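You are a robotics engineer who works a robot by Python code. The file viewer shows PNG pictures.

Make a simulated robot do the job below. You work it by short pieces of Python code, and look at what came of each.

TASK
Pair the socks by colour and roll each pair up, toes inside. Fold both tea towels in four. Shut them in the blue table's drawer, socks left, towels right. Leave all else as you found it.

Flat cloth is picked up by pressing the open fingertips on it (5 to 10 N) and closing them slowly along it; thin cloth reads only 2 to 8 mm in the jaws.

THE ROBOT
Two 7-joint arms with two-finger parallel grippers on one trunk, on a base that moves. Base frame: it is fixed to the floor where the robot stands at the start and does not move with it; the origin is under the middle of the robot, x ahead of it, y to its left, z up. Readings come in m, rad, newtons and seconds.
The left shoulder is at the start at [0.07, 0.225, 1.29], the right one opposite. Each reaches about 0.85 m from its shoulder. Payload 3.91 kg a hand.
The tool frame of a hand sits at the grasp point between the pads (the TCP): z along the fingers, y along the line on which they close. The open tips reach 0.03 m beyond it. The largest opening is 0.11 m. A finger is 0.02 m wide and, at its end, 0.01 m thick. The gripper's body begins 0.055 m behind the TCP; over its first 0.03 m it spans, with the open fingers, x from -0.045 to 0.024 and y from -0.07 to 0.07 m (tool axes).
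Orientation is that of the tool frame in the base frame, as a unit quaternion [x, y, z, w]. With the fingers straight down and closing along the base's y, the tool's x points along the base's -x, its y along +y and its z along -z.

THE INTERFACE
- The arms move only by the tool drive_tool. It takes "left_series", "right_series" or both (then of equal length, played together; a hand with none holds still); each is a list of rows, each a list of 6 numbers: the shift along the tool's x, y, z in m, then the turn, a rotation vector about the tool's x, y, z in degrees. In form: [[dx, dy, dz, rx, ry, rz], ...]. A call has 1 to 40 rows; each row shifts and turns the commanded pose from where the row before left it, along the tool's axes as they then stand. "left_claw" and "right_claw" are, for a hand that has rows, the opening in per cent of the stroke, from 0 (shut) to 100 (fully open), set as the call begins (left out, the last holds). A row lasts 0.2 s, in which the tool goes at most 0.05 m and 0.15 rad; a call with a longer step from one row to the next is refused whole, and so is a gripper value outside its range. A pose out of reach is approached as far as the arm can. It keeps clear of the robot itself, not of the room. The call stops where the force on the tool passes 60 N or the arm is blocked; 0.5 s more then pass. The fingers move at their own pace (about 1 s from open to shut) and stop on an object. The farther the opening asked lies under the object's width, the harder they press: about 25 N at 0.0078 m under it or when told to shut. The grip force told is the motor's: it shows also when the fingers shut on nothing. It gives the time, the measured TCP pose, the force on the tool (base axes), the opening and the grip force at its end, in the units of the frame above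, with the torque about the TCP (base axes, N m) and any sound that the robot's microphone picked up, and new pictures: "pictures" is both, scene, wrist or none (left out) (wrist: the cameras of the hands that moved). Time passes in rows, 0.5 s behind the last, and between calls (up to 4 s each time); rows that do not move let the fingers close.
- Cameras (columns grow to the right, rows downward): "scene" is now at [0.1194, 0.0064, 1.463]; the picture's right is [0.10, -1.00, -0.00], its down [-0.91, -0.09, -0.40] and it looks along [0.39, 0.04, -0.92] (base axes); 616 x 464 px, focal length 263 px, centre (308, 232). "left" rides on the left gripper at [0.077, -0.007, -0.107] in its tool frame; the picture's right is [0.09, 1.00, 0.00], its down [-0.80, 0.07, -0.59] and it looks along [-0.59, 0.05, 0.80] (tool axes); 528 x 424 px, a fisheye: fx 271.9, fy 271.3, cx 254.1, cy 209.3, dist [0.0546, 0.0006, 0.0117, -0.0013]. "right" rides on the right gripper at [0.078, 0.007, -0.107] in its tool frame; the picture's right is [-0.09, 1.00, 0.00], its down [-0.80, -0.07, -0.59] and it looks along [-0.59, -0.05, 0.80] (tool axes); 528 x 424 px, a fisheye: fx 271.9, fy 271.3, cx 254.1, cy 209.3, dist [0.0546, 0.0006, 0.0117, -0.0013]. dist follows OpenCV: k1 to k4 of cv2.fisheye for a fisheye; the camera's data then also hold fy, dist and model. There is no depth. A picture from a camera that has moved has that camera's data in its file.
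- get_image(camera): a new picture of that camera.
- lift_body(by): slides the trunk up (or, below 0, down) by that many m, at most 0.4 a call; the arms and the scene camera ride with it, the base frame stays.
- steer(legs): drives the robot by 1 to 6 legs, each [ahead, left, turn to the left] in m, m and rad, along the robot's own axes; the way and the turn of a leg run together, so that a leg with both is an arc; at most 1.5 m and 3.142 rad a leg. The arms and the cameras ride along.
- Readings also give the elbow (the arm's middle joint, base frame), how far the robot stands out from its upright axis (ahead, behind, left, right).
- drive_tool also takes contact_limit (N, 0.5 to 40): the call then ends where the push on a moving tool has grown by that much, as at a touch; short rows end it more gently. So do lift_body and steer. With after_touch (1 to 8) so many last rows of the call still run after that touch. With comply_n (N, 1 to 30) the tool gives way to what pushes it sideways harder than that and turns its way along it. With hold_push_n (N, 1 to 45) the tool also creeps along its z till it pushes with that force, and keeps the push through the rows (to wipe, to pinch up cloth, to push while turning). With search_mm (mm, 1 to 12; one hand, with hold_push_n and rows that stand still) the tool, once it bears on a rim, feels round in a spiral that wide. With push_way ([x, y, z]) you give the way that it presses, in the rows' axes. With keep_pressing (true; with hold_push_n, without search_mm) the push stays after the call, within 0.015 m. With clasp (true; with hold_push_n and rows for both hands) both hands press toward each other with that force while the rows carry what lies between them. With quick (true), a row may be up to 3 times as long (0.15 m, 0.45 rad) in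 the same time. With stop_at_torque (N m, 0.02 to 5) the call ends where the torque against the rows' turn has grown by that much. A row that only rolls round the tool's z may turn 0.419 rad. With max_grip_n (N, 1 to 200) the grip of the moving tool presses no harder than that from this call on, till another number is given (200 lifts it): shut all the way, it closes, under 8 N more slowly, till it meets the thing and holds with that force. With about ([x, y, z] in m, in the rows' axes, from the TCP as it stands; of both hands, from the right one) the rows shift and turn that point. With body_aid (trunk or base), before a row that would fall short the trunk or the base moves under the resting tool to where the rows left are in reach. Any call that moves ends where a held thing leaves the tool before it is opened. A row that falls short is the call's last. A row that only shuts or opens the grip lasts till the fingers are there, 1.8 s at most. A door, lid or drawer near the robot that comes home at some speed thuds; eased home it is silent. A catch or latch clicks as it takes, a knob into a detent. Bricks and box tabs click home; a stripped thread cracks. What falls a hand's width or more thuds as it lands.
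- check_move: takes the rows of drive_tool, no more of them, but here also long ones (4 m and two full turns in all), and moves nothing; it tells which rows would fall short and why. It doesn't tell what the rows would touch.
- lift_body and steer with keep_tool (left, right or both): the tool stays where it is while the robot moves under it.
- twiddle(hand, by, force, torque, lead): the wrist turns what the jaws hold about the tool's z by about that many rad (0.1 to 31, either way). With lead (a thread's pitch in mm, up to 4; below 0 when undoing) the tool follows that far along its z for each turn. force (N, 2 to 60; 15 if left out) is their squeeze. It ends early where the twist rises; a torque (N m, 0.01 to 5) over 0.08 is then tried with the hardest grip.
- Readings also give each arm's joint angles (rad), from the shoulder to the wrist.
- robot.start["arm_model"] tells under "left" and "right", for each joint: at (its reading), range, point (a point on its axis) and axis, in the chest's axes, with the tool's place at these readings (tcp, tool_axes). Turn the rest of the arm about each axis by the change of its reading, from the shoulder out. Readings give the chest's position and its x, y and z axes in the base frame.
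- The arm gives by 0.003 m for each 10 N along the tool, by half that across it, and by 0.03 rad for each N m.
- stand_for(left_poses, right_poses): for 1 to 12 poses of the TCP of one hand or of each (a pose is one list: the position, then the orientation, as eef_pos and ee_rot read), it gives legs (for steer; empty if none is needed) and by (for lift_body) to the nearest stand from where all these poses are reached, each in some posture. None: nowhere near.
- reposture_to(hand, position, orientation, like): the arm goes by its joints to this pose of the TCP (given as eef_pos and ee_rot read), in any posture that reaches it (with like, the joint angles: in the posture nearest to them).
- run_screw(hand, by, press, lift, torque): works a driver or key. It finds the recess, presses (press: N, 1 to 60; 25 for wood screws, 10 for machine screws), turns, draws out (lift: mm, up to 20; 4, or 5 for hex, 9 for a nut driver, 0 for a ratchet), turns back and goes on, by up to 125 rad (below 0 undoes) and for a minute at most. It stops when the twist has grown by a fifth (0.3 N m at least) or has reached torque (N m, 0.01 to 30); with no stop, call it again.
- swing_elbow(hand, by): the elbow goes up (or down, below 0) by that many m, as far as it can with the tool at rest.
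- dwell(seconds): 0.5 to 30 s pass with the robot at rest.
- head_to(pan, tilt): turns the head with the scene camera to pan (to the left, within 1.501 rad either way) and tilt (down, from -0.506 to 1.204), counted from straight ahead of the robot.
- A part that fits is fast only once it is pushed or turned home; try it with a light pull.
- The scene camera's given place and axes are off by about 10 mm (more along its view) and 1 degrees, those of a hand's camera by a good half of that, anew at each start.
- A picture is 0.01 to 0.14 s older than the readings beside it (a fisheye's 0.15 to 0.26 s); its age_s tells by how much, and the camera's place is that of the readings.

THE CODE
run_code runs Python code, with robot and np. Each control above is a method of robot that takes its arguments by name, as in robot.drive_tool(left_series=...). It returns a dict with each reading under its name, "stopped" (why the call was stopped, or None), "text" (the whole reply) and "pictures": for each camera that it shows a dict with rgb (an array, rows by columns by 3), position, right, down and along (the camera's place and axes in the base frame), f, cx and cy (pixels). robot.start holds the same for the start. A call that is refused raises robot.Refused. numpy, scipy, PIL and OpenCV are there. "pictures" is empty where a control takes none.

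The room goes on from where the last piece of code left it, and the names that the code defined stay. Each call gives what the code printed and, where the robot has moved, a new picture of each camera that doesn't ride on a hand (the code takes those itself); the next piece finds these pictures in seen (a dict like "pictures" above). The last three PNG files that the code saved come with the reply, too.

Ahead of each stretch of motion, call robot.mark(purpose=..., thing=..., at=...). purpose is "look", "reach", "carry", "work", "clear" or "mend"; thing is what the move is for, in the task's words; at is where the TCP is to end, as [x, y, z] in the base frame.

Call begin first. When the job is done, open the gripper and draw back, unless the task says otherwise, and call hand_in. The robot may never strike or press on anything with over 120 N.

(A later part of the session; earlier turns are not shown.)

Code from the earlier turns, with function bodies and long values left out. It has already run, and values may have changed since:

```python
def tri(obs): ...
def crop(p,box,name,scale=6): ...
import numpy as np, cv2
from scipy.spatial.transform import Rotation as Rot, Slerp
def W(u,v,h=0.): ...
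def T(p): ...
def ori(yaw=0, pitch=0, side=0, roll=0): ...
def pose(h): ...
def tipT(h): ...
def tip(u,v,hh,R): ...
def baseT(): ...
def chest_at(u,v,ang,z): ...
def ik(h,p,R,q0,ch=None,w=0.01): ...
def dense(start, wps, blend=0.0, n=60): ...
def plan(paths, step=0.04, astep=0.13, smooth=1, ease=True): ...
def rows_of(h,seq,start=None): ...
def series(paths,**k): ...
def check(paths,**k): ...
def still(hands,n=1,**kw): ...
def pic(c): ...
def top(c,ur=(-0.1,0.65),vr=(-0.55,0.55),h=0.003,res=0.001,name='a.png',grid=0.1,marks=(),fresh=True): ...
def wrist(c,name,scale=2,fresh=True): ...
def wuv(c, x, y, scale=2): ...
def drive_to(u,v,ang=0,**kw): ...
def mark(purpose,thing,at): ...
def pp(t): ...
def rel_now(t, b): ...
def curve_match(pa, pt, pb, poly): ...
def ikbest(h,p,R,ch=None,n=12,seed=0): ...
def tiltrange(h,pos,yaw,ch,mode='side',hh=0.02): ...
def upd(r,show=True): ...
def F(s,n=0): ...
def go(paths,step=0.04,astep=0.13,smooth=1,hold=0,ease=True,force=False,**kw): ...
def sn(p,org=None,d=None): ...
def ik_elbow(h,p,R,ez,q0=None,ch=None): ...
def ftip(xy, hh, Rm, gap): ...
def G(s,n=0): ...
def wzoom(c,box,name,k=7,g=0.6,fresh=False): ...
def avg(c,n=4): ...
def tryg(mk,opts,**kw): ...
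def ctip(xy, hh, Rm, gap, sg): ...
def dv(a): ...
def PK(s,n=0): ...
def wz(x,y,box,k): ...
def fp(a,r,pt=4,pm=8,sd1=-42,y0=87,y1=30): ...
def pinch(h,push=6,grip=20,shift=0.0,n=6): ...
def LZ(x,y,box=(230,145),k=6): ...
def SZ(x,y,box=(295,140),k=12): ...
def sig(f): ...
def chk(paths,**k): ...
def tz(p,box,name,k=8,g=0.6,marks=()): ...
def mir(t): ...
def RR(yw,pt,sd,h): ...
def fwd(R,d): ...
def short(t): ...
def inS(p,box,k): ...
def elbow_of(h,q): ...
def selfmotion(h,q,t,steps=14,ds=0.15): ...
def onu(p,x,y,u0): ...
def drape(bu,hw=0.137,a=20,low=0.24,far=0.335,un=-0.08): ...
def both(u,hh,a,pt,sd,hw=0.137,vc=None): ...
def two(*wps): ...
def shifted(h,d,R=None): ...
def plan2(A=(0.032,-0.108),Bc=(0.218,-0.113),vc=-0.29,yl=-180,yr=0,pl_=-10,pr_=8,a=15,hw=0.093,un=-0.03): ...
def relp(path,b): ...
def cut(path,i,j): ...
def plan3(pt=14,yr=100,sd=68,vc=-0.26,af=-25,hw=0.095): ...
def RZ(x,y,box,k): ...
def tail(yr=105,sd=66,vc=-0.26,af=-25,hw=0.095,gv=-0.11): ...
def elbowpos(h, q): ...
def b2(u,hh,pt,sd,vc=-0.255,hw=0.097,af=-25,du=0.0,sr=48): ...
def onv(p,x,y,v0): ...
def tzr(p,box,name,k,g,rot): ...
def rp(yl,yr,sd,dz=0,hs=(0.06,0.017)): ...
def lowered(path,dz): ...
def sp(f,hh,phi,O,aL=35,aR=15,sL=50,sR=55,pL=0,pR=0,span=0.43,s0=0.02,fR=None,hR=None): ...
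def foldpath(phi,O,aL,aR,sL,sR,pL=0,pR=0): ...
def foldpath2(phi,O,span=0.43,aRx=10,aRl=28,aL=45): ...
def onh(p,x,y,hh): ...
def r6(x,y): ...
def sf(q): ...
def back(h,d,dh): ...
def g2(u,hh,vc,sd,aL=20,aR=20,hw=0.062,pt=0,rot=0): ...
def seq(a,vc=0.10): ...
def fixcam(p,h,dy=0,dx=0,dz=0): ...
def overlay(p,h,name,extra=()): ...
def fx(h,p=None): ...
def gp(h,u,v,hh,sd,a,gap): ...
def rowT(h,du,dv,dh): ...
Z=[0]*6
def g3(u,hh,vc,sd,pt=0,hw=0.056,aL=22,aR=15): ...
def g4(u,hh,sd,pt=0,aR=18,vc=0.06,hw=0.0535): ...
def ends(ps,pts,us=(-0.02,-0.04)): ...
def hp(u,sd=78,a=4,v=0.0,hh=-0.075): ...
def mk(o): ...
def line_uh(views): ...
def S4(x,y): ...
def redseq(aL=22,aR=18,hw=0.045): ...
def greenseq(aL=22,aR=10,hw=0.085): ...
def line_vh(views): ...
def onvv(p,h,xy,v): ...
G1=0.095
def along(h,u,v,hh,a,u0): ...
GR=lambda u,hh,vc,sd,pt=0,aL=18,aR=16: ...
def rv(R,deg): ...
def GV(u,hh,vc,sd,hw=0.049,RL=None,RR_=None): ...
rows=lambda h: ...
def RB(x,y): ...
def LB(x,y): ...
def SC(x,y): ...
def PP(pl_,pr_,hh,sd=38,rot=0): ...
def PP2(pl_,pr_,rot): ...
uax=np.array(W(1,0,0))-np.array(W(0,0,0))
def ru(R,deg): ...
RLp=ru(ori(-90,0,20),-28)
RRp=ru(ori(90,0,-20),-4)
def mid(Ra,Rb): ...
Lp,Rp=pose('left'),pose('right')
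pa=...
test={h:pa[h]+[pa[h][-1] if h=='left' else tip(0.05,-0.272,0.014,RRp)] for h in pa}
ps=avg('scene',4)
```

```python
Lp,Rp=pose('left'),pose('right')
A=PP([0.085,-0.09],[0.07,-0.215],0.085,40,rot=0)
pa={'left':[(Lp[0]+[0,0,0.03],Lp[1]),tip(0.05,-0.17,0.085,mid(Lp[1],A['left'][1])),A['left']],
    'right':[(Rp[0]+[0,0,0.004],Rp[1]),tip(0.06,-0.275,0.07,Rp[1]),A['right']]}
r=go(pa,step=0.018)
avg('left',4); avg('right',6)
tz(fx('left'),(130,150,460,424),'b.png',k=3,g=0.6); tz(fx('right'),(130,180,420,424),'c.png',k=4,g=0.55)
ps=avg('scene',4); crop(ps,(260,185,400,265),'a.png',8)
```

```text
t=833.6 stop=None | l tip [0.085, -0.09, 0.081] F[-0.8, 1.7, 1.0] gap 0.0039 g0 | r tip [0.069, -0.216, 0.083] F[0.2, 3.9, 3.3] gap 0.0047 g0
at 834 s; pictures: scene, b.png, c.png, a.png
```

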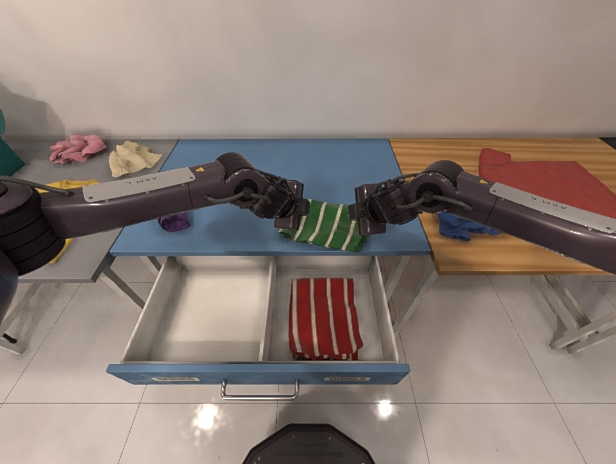

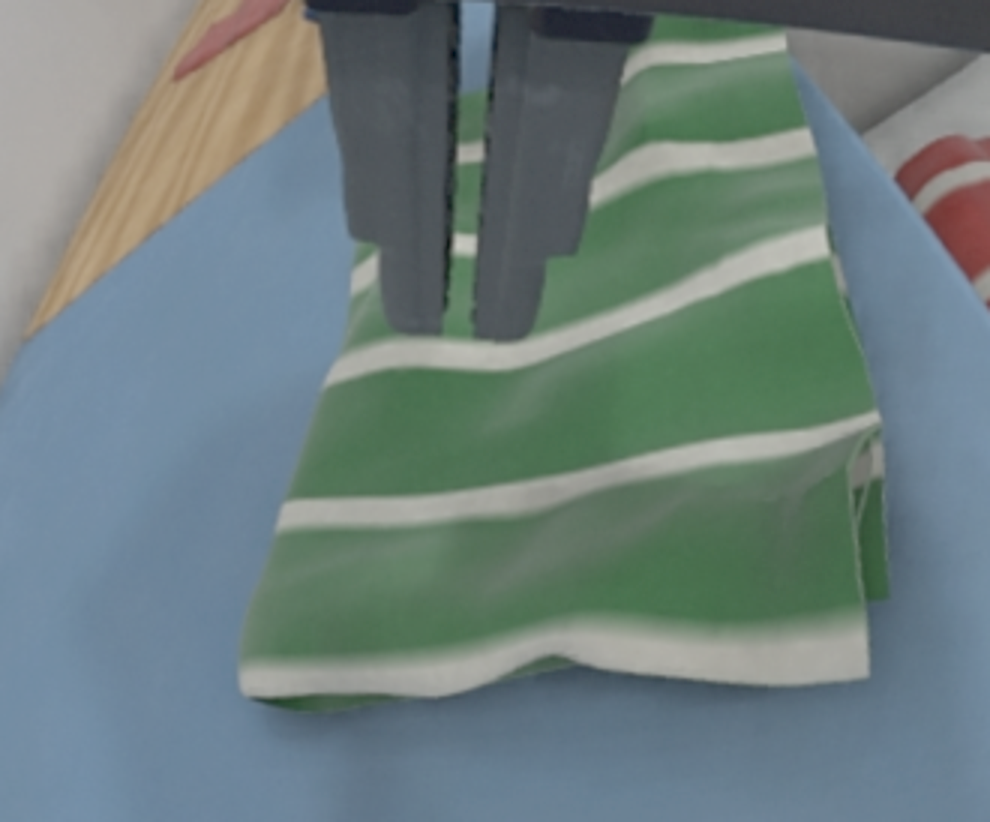

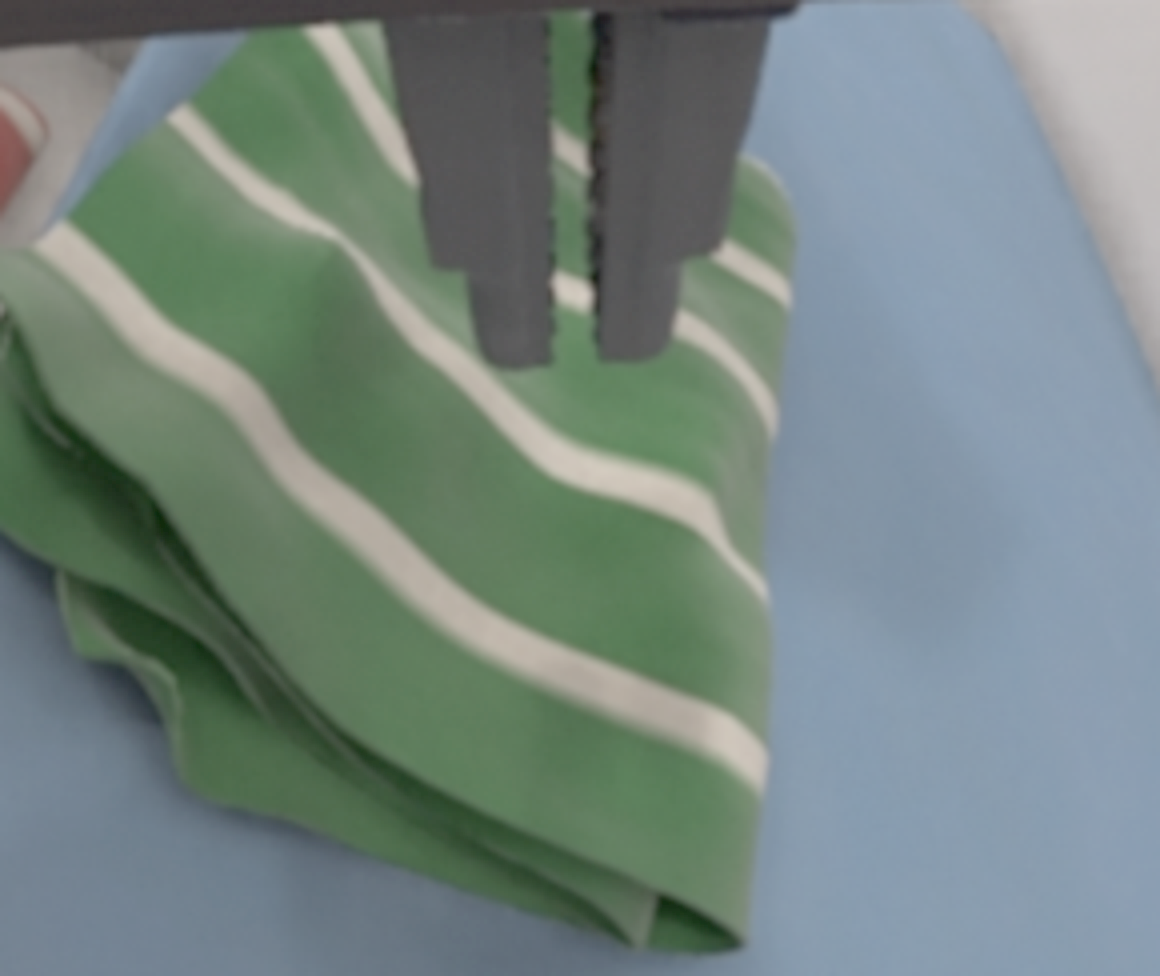

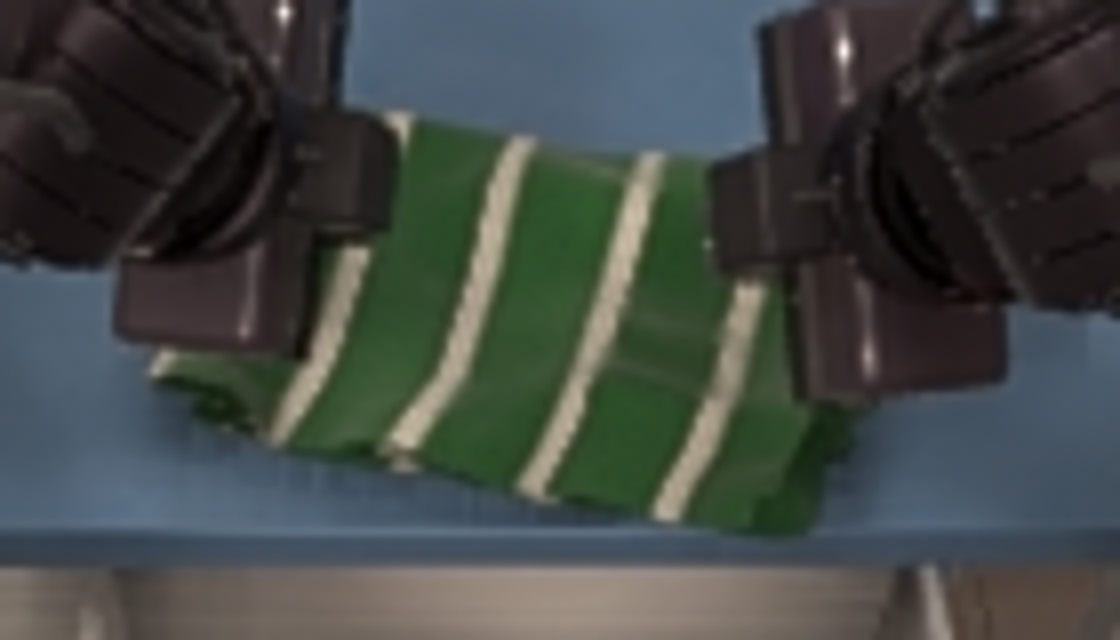

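```python
ql,qr=fx('left'),fx('right')
L3=lambda x,y: LZ(x,y,(130,150,460,424),3); R4=lambda x,y: LZ(x,y,(130,180,420,424),4)
print('bottom fold corner',[onh(ql,*L3(888,598),hh) for hh in (0.012,0.018)],'top fold corner',[onh(ql,*L3(869,677),hh) for hh in (0.025,0.035)],'far left',onh(ql,*L3(242,690),0.028))
print('3rd edge',[onh(ql,*L3(*xy),0.018) for xy in [(884,460),(845,280)]])
print('bottom corner',[onh(qr,*R4(78,655),hh) for hh in (0.012,0.02)],'its edge',onh(qr,*R4(58,575),0.016),'far right',onh(qr,*R4(745,945),0.025))
print('T edge',[onh(qr,*R4(*xy),0.03) for xy in [(175,112),(45,235)]])
print('table edge',onh(ql,*L3(950,250),0.01),onh(qr,*R4(100,130),0.01))
wrist('right','a.png',fresh=False)
```

```text
bottom fold corner [array([ 0.0431, -0.0308,  0.012 ]), array([ 0.0423, -0.0288,  0.018 ])] top fold corner [array([ 0.0489, -0.0147,  0.025 ]), array([ 0.0471, -0.012 ,  0.035 ])] far left [ 0.2043 -0.0525  0.028 ]
3rd edge [array([ 0.0332, -0.0546,  0.018 ]), array([ 0.0234, -0.0994,  0.018 ])]
bottom corner [array([ 0.0334, -0.262 ,  0.012 ]), array([ 0.0316, -0.2649,  0.02  ])] its edge [ 0.0261 -0.2528  0.016 ] far right [ 0.1577 -0.2866  0.025 ]
T edge [array([ 0.0137, -0.165 ,  0.03  ]), array([ 0.0026, -0.2065,  0.03  ])]
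table edge [-0.0013 -0.0975  0.01  ] [ 0.0035 -0.1595  0.01  ]
at 834 s; pictures: a.png
```

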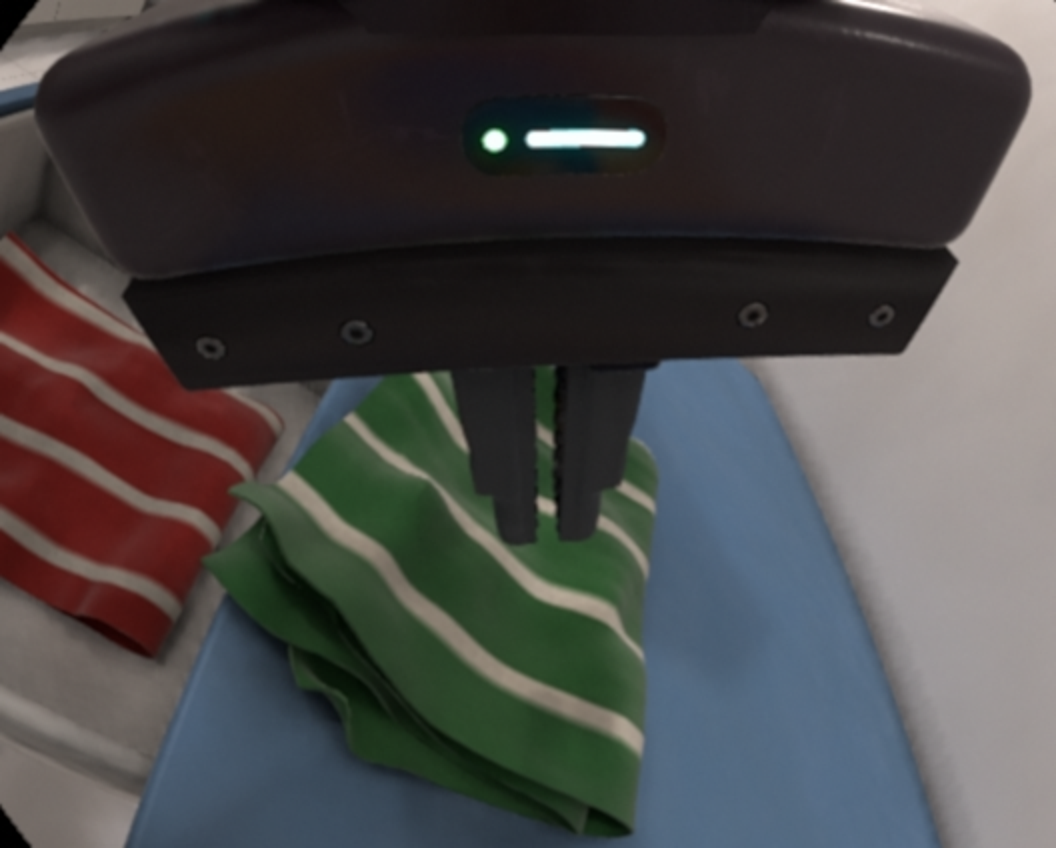

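```python
mark('carry','green tea towel',W(0.05,-0.14,0.022))
PL=np.array([0.125,-0.088]); PR=np.array([0.100,-0.207])
r=go(two(PP(PL,PR,0.034)),step=0.02)
r=upd(robot.drive_tool(left_series=[rowT('left',0,0,-0.003)]*6,right_series=[rowT('right',0,0,-0.003)]*6,contact_limit=5))
hl=tipT('left')[2]-0.0013; hr=tipT('right')[2]-0.0010
print(hl,hr)
r=upd(robot.drive_tool(left_series=[rowT('left',0,0,-0.0013)],right_series=[rowT('right',0,0,-0.001)]))
th=np.radians(4.5); Rz2=np.array([[np.cos(th),-np.sin(th)],[np.sin(th),np.cos(th)]]); c0=np.array([0.035,-0.14]); c1=np.array([-0.026,-0.148])
PL1=c1+Rz2@(PL-c0); PR1=c1+Rz2@(PR-c0); print(PL1,PR1)
r=go(two(PP2(PL1,PR1,4.5)),step=0.012)
avg('left',4); avg('right',6)
overlay(fx('left'),'left','b.png'); overlay(fx('right'),'right','c.png')
ps=avg('scene',4); crop(ps,(260,195,400,285),'a.png',8)
```

```text
t=835.1 stop=None | l tip [0.125, -0.088, 0.034] F[1.0, 2.9, -1.1] gap 0.0039 g0 | r tip [0.099, -0.207, 0.034] F[0.1, 3.2, 2.2] gap 0.0047 g0
t=836.8 stop=stopped in row 6 (left hand): the force on the tool changed by as much as was asked; the commanded pose now lies on the row's line, as far along as the tool got | l tip [0.125, -0.088, 0.022] F[0.9, 4.5, 1.9] gap 0.0036 g0 | r tip [0.1, -0.207, 0.023] F[1.8, 3.7, 4.1] gap 0.0044 g0
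    {'stopped in row 6 (left hand)': "the force on the tool changed by as much as was asked; the commanded pose now lies on the row's line, as far along as the tool got"}
0.020880822385701627 0.021969950008350336
t=837.3 stop=None | l tip [0.125, -0.088, 0.022] F[0.5, 4.2, 3.8] gap 0.0034 g0 | r tip [0.1, -0.207, 0.023] F[1.4, 4.6, 5.8] gap 0.0042 g0
[ 0.0596 -0.0891] [ 0.0441 -0.2097]
t=839.2 stop=None | l tip [0.06, -0.089, 0.022] F[1.0, 1.4, 4.1] gap 0.0034 g0 | r tip [0.045, -0.209, 0.022] F[1.1, 4.7, 6.7] gap 0.0039 g0
at 839 s; pictures: scene, b.png, c.png, a.png
```

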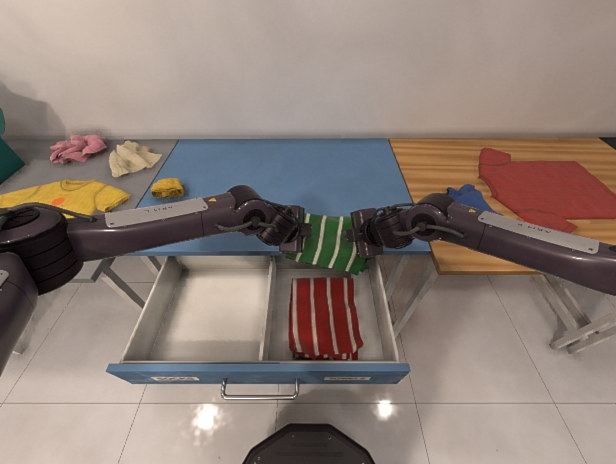

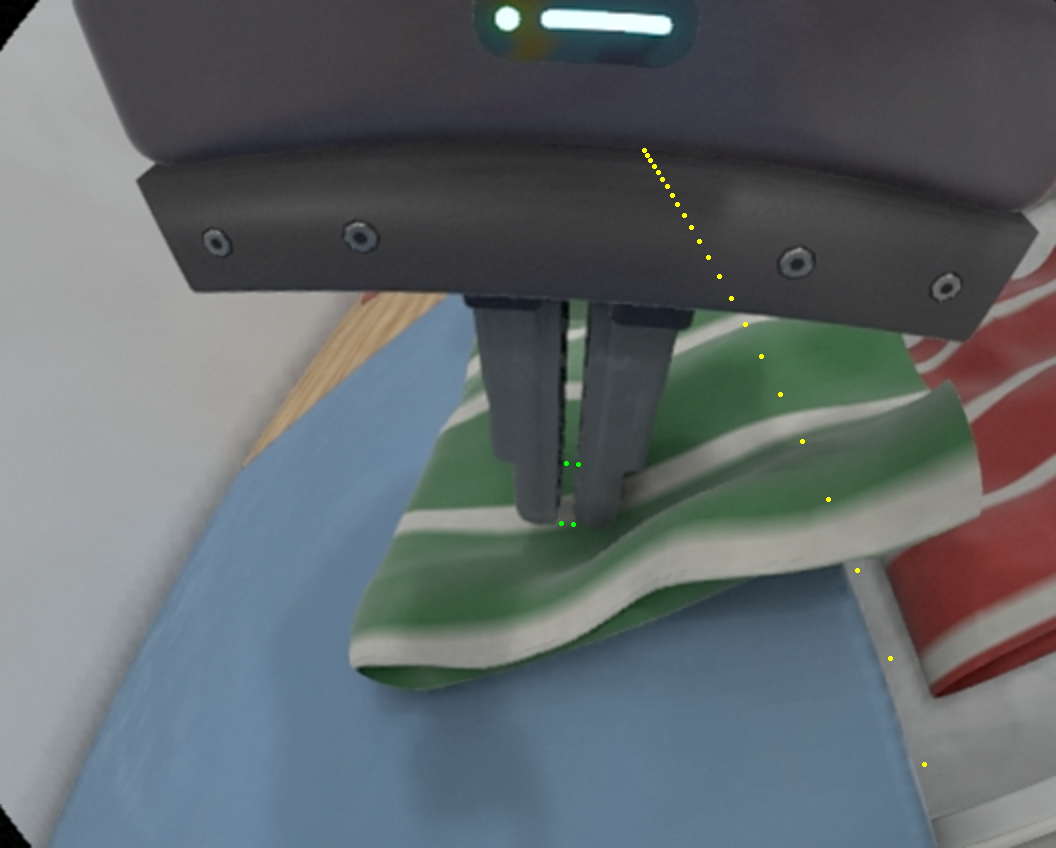

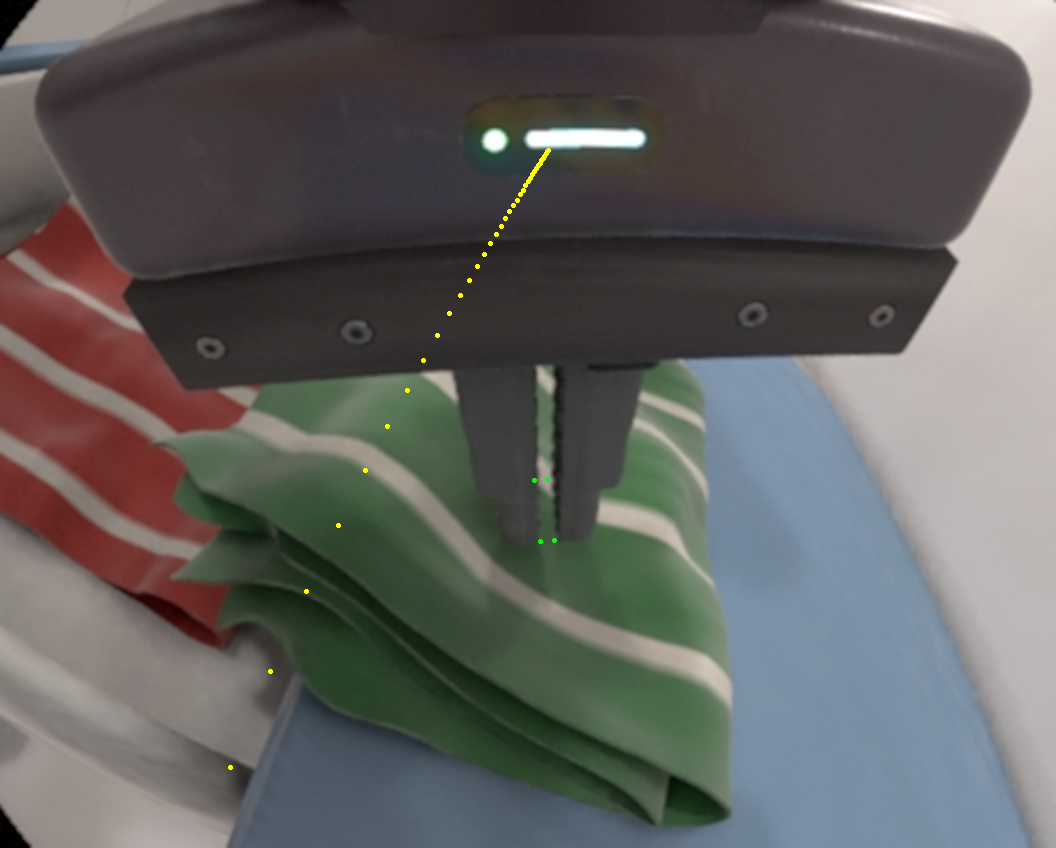

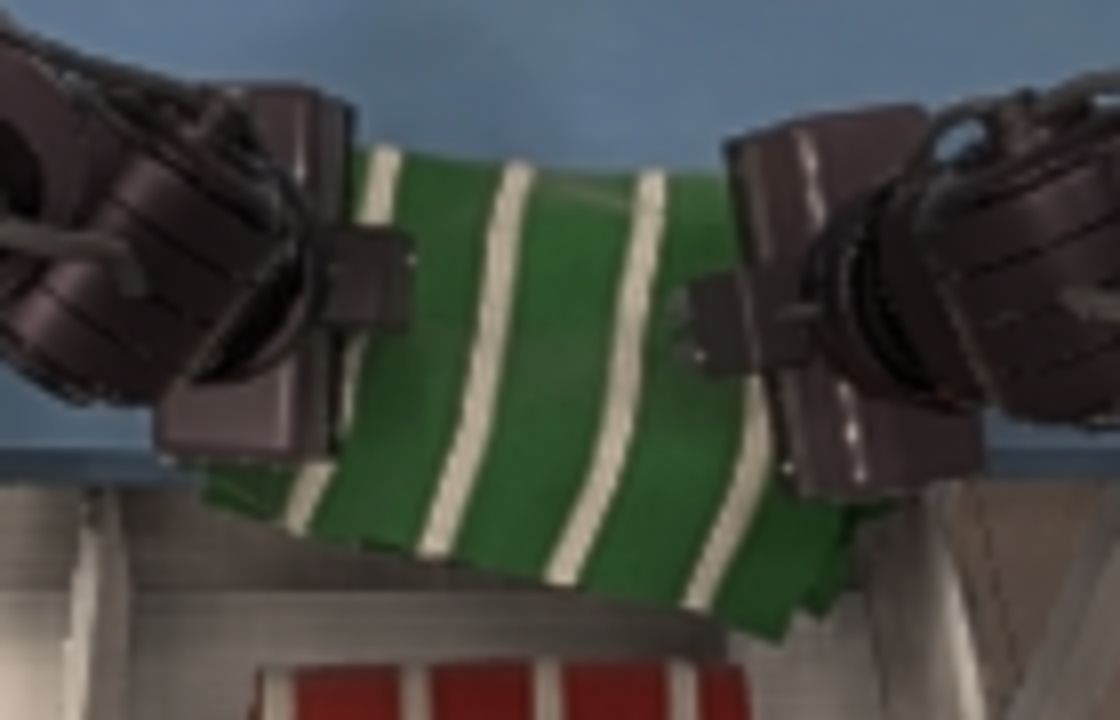

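```python
mark('reach','green tea towel',W(-0.01,-0.13,0.01))
Lp,Rp=pose('left'),pose('right'); sd=70; aL=14; aR=14
A={'left':gp('left',-0.085,-0.032,-0.018,sd,aL,G1),'right':gp('right',-0.115,-0.236,-0.03,sd,aR,G1)}
pa={h:[(p0[0]+[0,0,0.04],p0[1]),tip(-0.05,T(A[h][0])[1]*0.6+T(p0[0])[1]*0.4,0.085,mid(p0[1],A[h][1])),(A[h][0]+[0,0,0.03],A[h][1]),A[h]] for h,p0 in (('left',Lp),('right',Rp))}
print(short(chk(pa,step=0.025)))
r=go(cut(pa,0,1),step=0.02,ease=False)
r=go(cut(pa,1,4),step=0.025,left_claw=86,right_claw=86)
avg('left',4); avg('right',6)
overlay(fx('left'),'left','b.png'); overlay(fx('right'),'right','c.png')
ps=avg('scene',4); crop(ps,(260,195,400,285),'a.png',8)
```

```text
every row is in reach
t=840.3 stop=None | l tip [0.06, -0.089, 0.06] F[0.3, 3.5, 1.3] gap 0.0039 g0 | r tip [0.044, -0.21, 0.061] F[1.0, 2.3, 1.6] gap 0.0047 g0
t=843.1 stop=None | l tip [-0.069, -0.035, 0.027] F[0.3, 2.0, 1.8] gap 0.0949 g0 | r tip [-0.099, -0.232, 0.015] F[1.5, 2.5, 2.6] gap 0.0946 g0
at 843 s; pictures: scene, b.png, c.png, a.png
```

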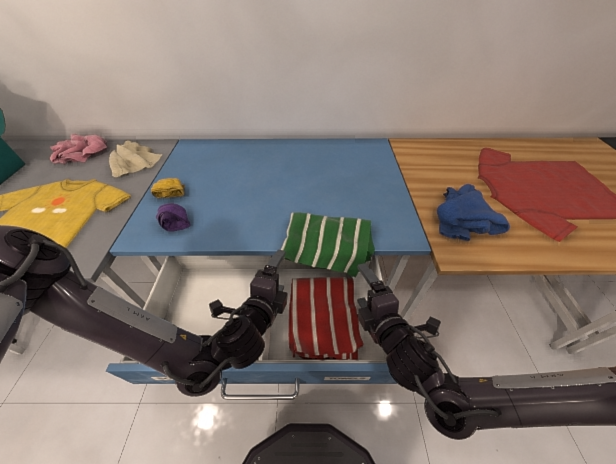

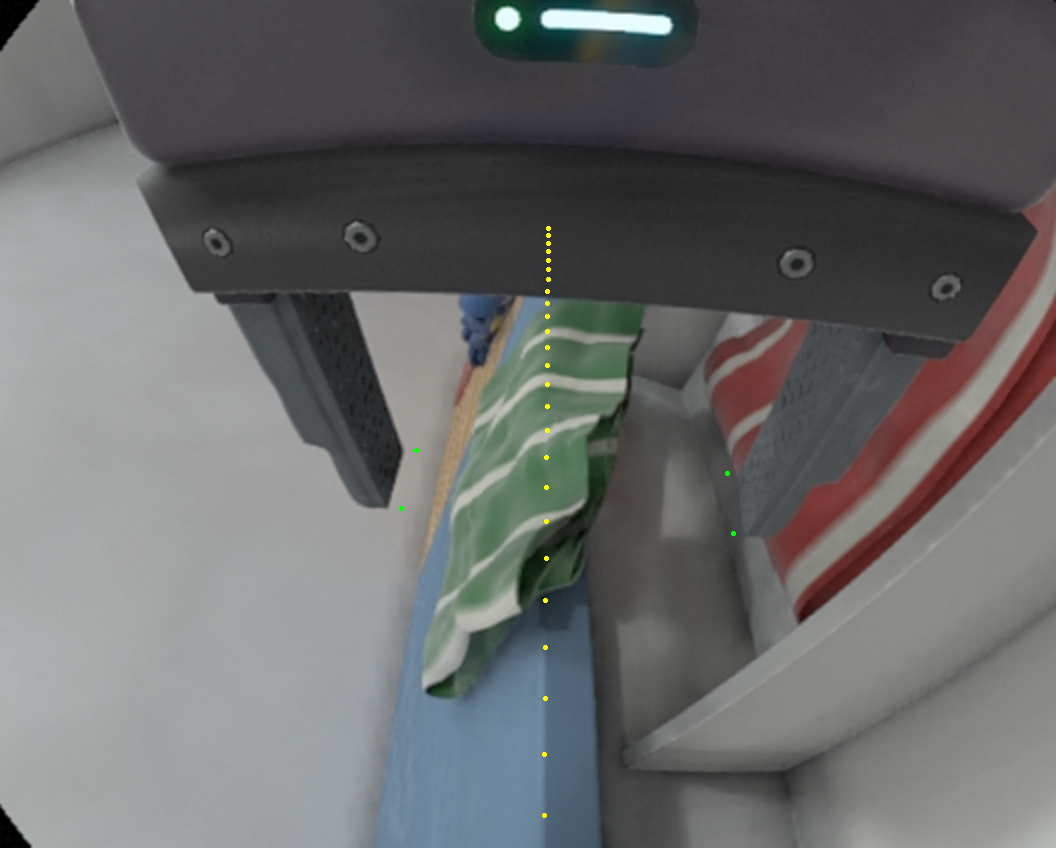

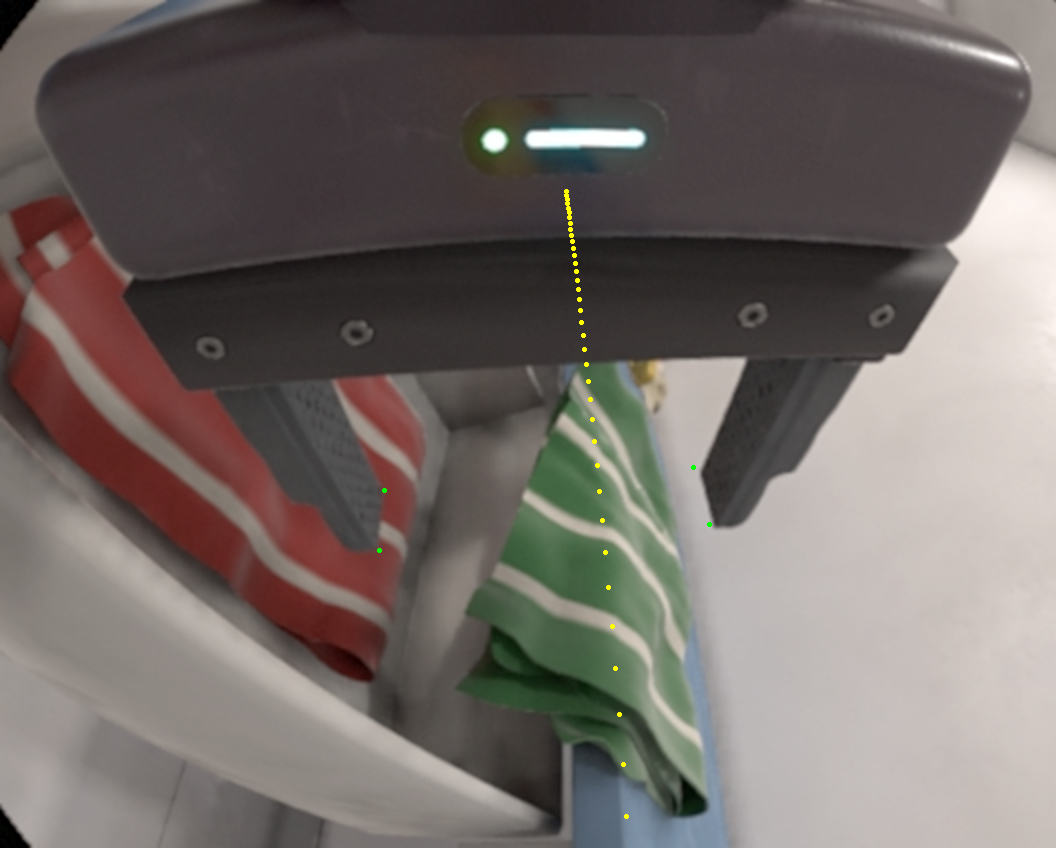

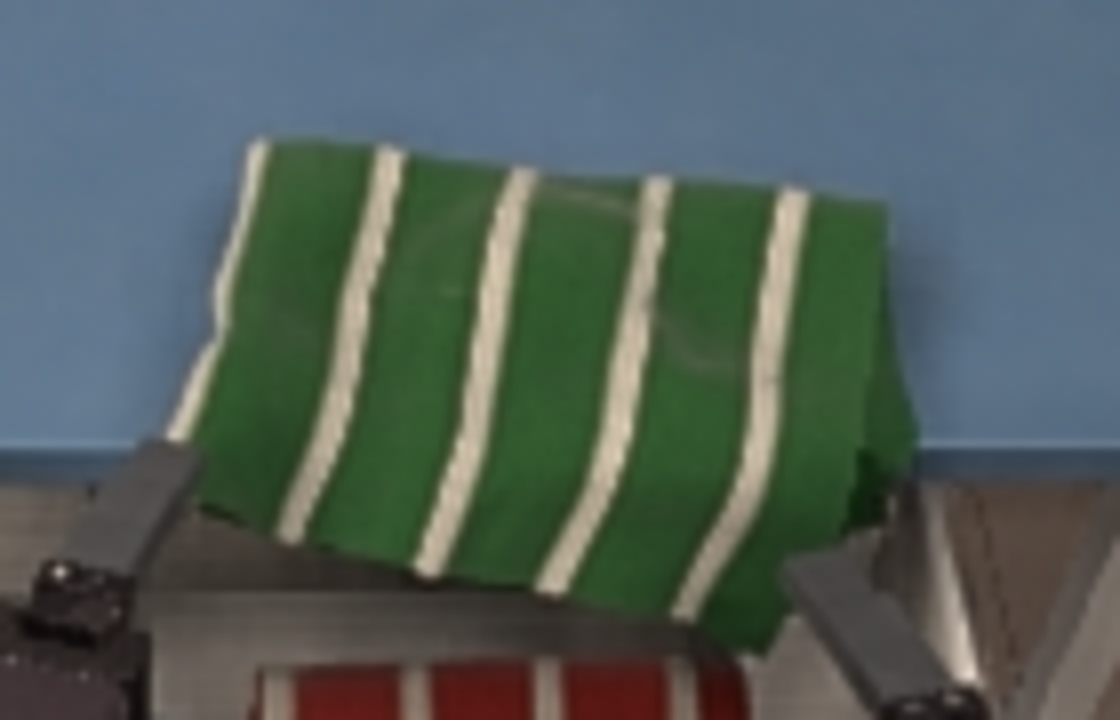

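```python
ql,qr=fx('left'),fx('right')
def S8(x,y): return (260+(x+0.5)/8-0.5,195+(y+0.5)/8-0.5)
for nm,obs in [('s5',[(ql,*wuv('left',636,340)),(qr,*wuv('right',495,572))]),('s4',[(ql,*wuv('left',627,386)),(qr,*wuv('right',526,495))]),('s3',[(ql,*wuv('left',600,418)),(qr,*wuv('right',558,418))]),('s2',[(ql,*wuv('left',585,503)),(ps,*S8(290,540))]),('T corner',[(qr,*wuv('right',467,612)),(ps,*S8(752,660))]),('bottom corner',[(qr,*wuv('right',565,742)),(ps,*S8(885,525))])]:
    X,e=tri(obs); print(nm,np.round(T(X),3),e)
print('3rd corner',[np.round(onu(qr,*wuv('right',457,688),u),3) for u in (-0.015,-0.03)])
print('left bottom fold',[np.round(onu(ql,*wuv('left',572,585),u),3) for u in (-0.012,-0.022)],'left top fold',[np.round(onu(ql,*wuv('left',521,608),u),3) for u in (-0.012,-0.022)])
print('3rd edge',[np.round(onu(ql,*wuv('left',*xy),-0.022),3) for xy in [(587,545),(600,500),(617,447)]])
tz(ql,(200,145,340,360),'a.png',k=5,g=0.5); tz(qr,(215,180,370,424),'b.png',k=5,g=0.5)
```

```text
s5 [-0.037 -0.202 -0.032] [array([ 1.1, -0.1]), array([1.5, 0.3])]
s4 [-0.033 -0.157 -0.022] [array([ 2. , -0.1]), array([2.1, 0.3])]
s3 [-0.039 -0.115 -0.001] [array([ 1.2, -0. ]), array([1. , 0.1])]
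s2 [-0.033 -0.072  0.002] [array([-2.7,  2.5]), array([-0.5, -1. ])]
T corner [-0.058 -0.232 -0.033] [array([2.9, 2.9]), array([ 0.6, -0.9])]
bottom corner [-0.025 -0.276 -0.005] [array([-0.2, -0.3]), array([-0.1,  0. ])]
3rd corner [array([-0.015, -0.244, -0.056]), array([-0.03 , -0.251, -0.047])]
left bottom fold [array([-0.012, -0.044,  0.002]), array([-0.022, -0.037,  0.007])] left top fold [array([-0.012, -0.029,  0.022]), array([-0.022, -0.023,  0.025])]
3rd edge [array([-0.022, -0.057, -0.   ]), array([-0.022, -0.082, -0.008]), array([-0.022, -0.12 , -0.019])]
at 843 s; pictures: a.png, b.png
```

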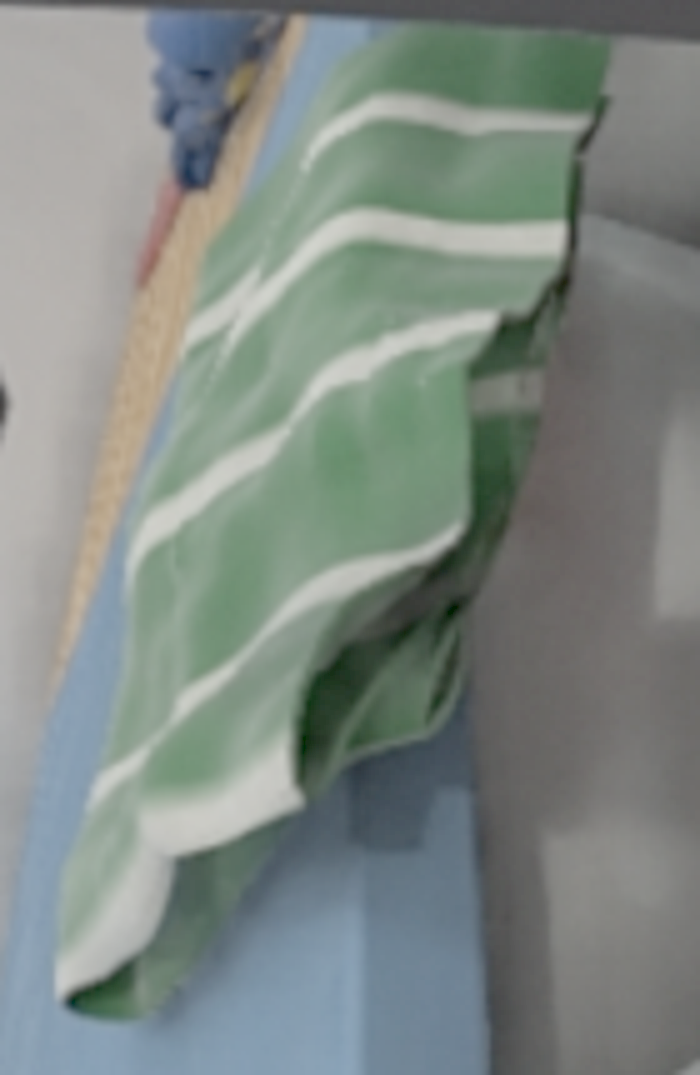

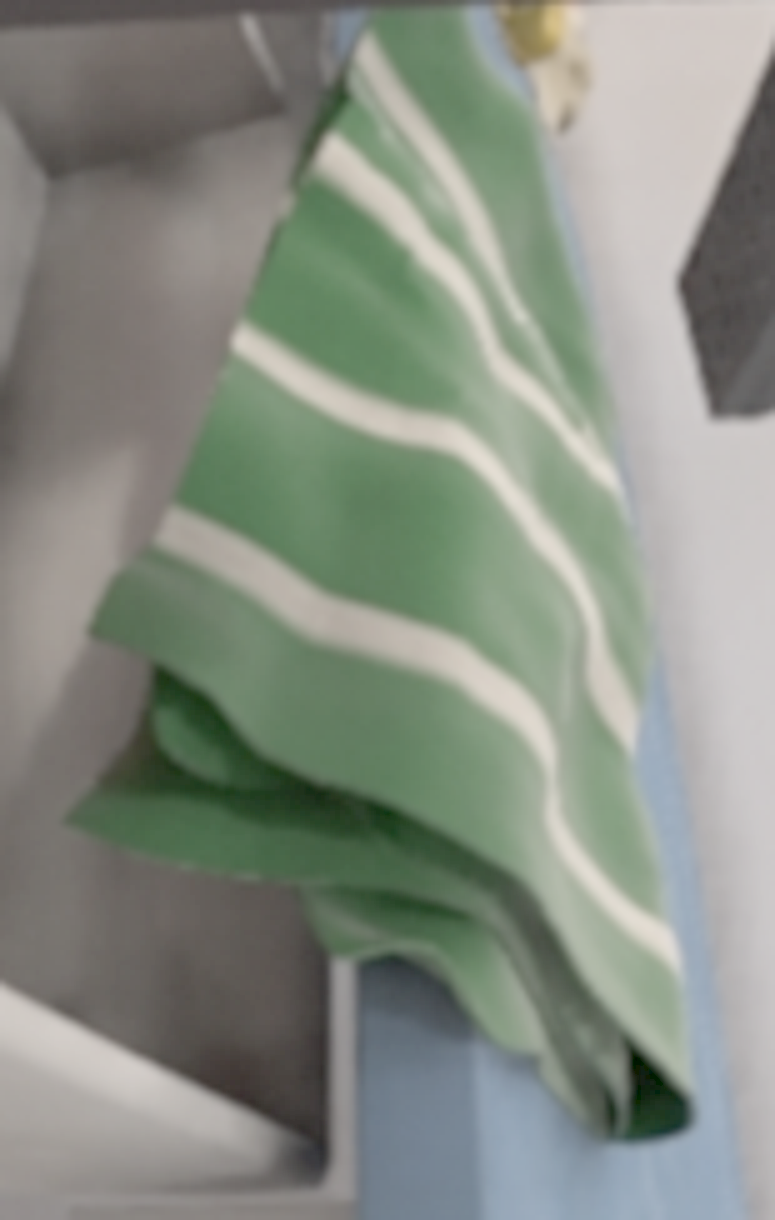

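```python
G2=0.108; vL=-0.062; vR=-0.207
def gl(u,hh,a=14): return gp('left',u,vL+(-0.006-u)*0.25,hh,sd,a,G1)
def gr(u,hh,a=14): return gp('right',u,vR-(-0.006-u)*0.25,hh,sd,a,G2)
pa={'left':[gl(-0.07,-0.02),gl(-0.045,-0.026),gl(-0.02,-0.028),gl(-0.006,-0.027),gl(-0.0055,-0.022),gl(-0.0055,-0.017),gl(-0.0055,-0.009),gl(-0.012,-0.001)],
    'right':[gr(-0.085,-0.048),gr(-0.055,-0.057),gr(-0.02,-0.058),gr(0.004,-0.054),gr(-0.001,-0.036),gr(-0.005,-0.020),gr(-0.005,-0.008),gr(-0.013,-0.001)]}
print(short(chk(pa,step=0.012,smooth=0)))
r=go(pa,step=0.012,smooth=0,right_claw=98)
pr=avg('right',4); pl=avg('left',4)
tz(pr,(150,160,380,424),'a.png',k=4,g=0.5); tz(pl,(190,140,400,380),'b.png',k=4,g=0.5)
ps=avg('scene',4); crop(ps,(260,195,400,285),'c.png',8)
```

```text
every row is in reach
t=847.0 stop=None | l tip [0.004, -0.065, 0.043] F[2.8, 1.8, 1.4] gap 0.0949 g0 | r tip [0.006, -0.205, 0.05] F[1.4, 3.0, 3.0] gap 0.1076 g0
at 847 s; pictures: scene, a.png, b.png, c.png
```

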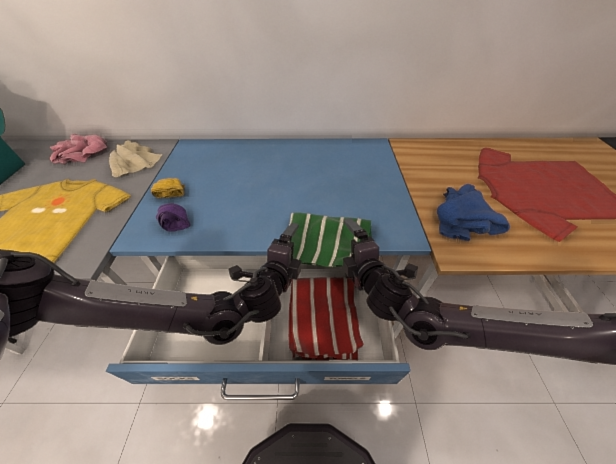

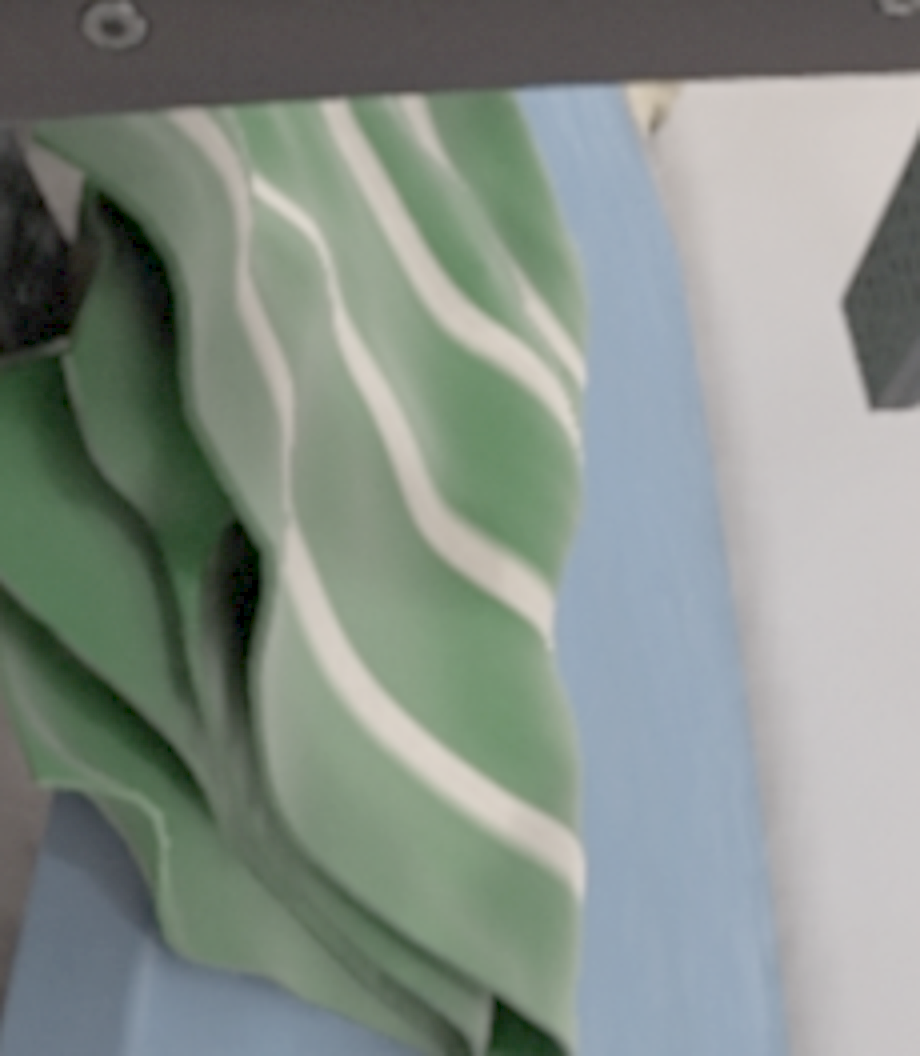

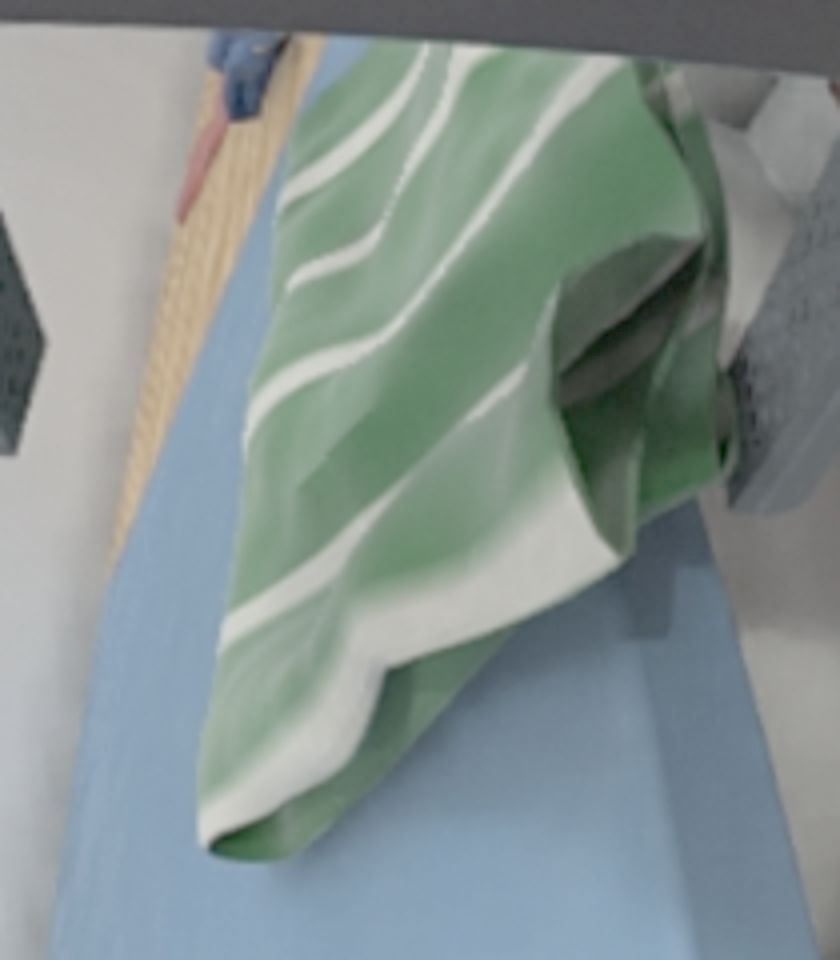

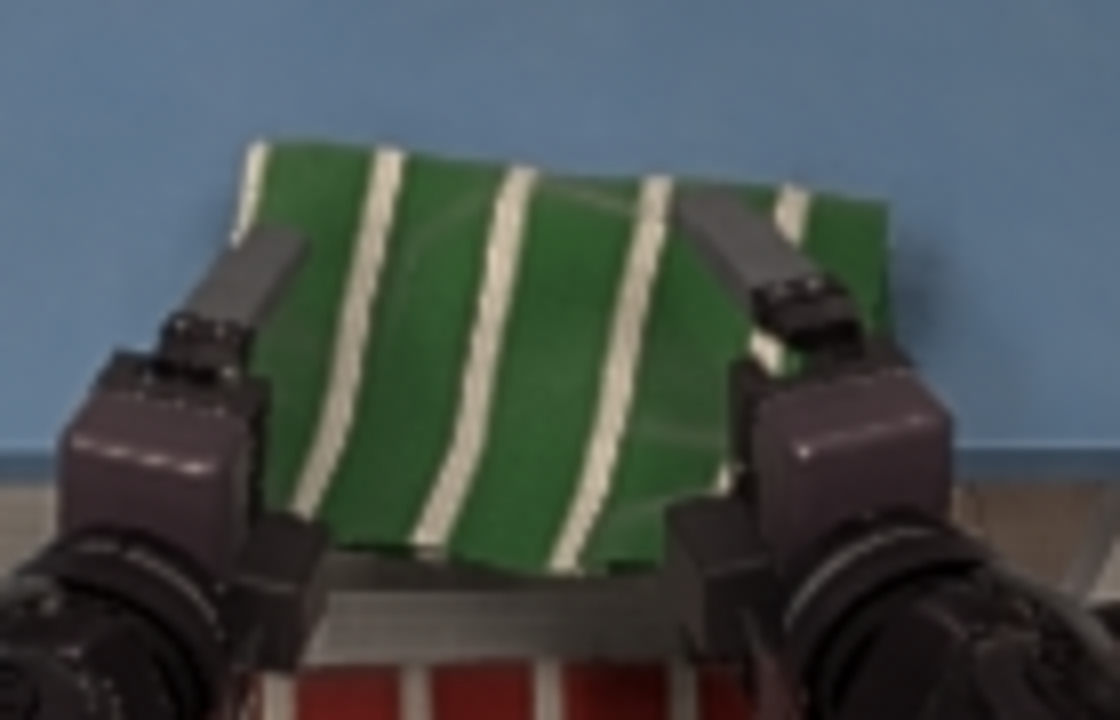

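```python
print(tipT('left'),tipT('right'),baseT())
wrist('left','a.png'); wrist('right','b.png')
```

```text
[ 0.0037 -0.0647  0.0429] [ 0.0058 -0.2047  0.05  ] [-0.5802 -0.104  -0.3589]
at 847 s; pictures: a.png, b.png
```

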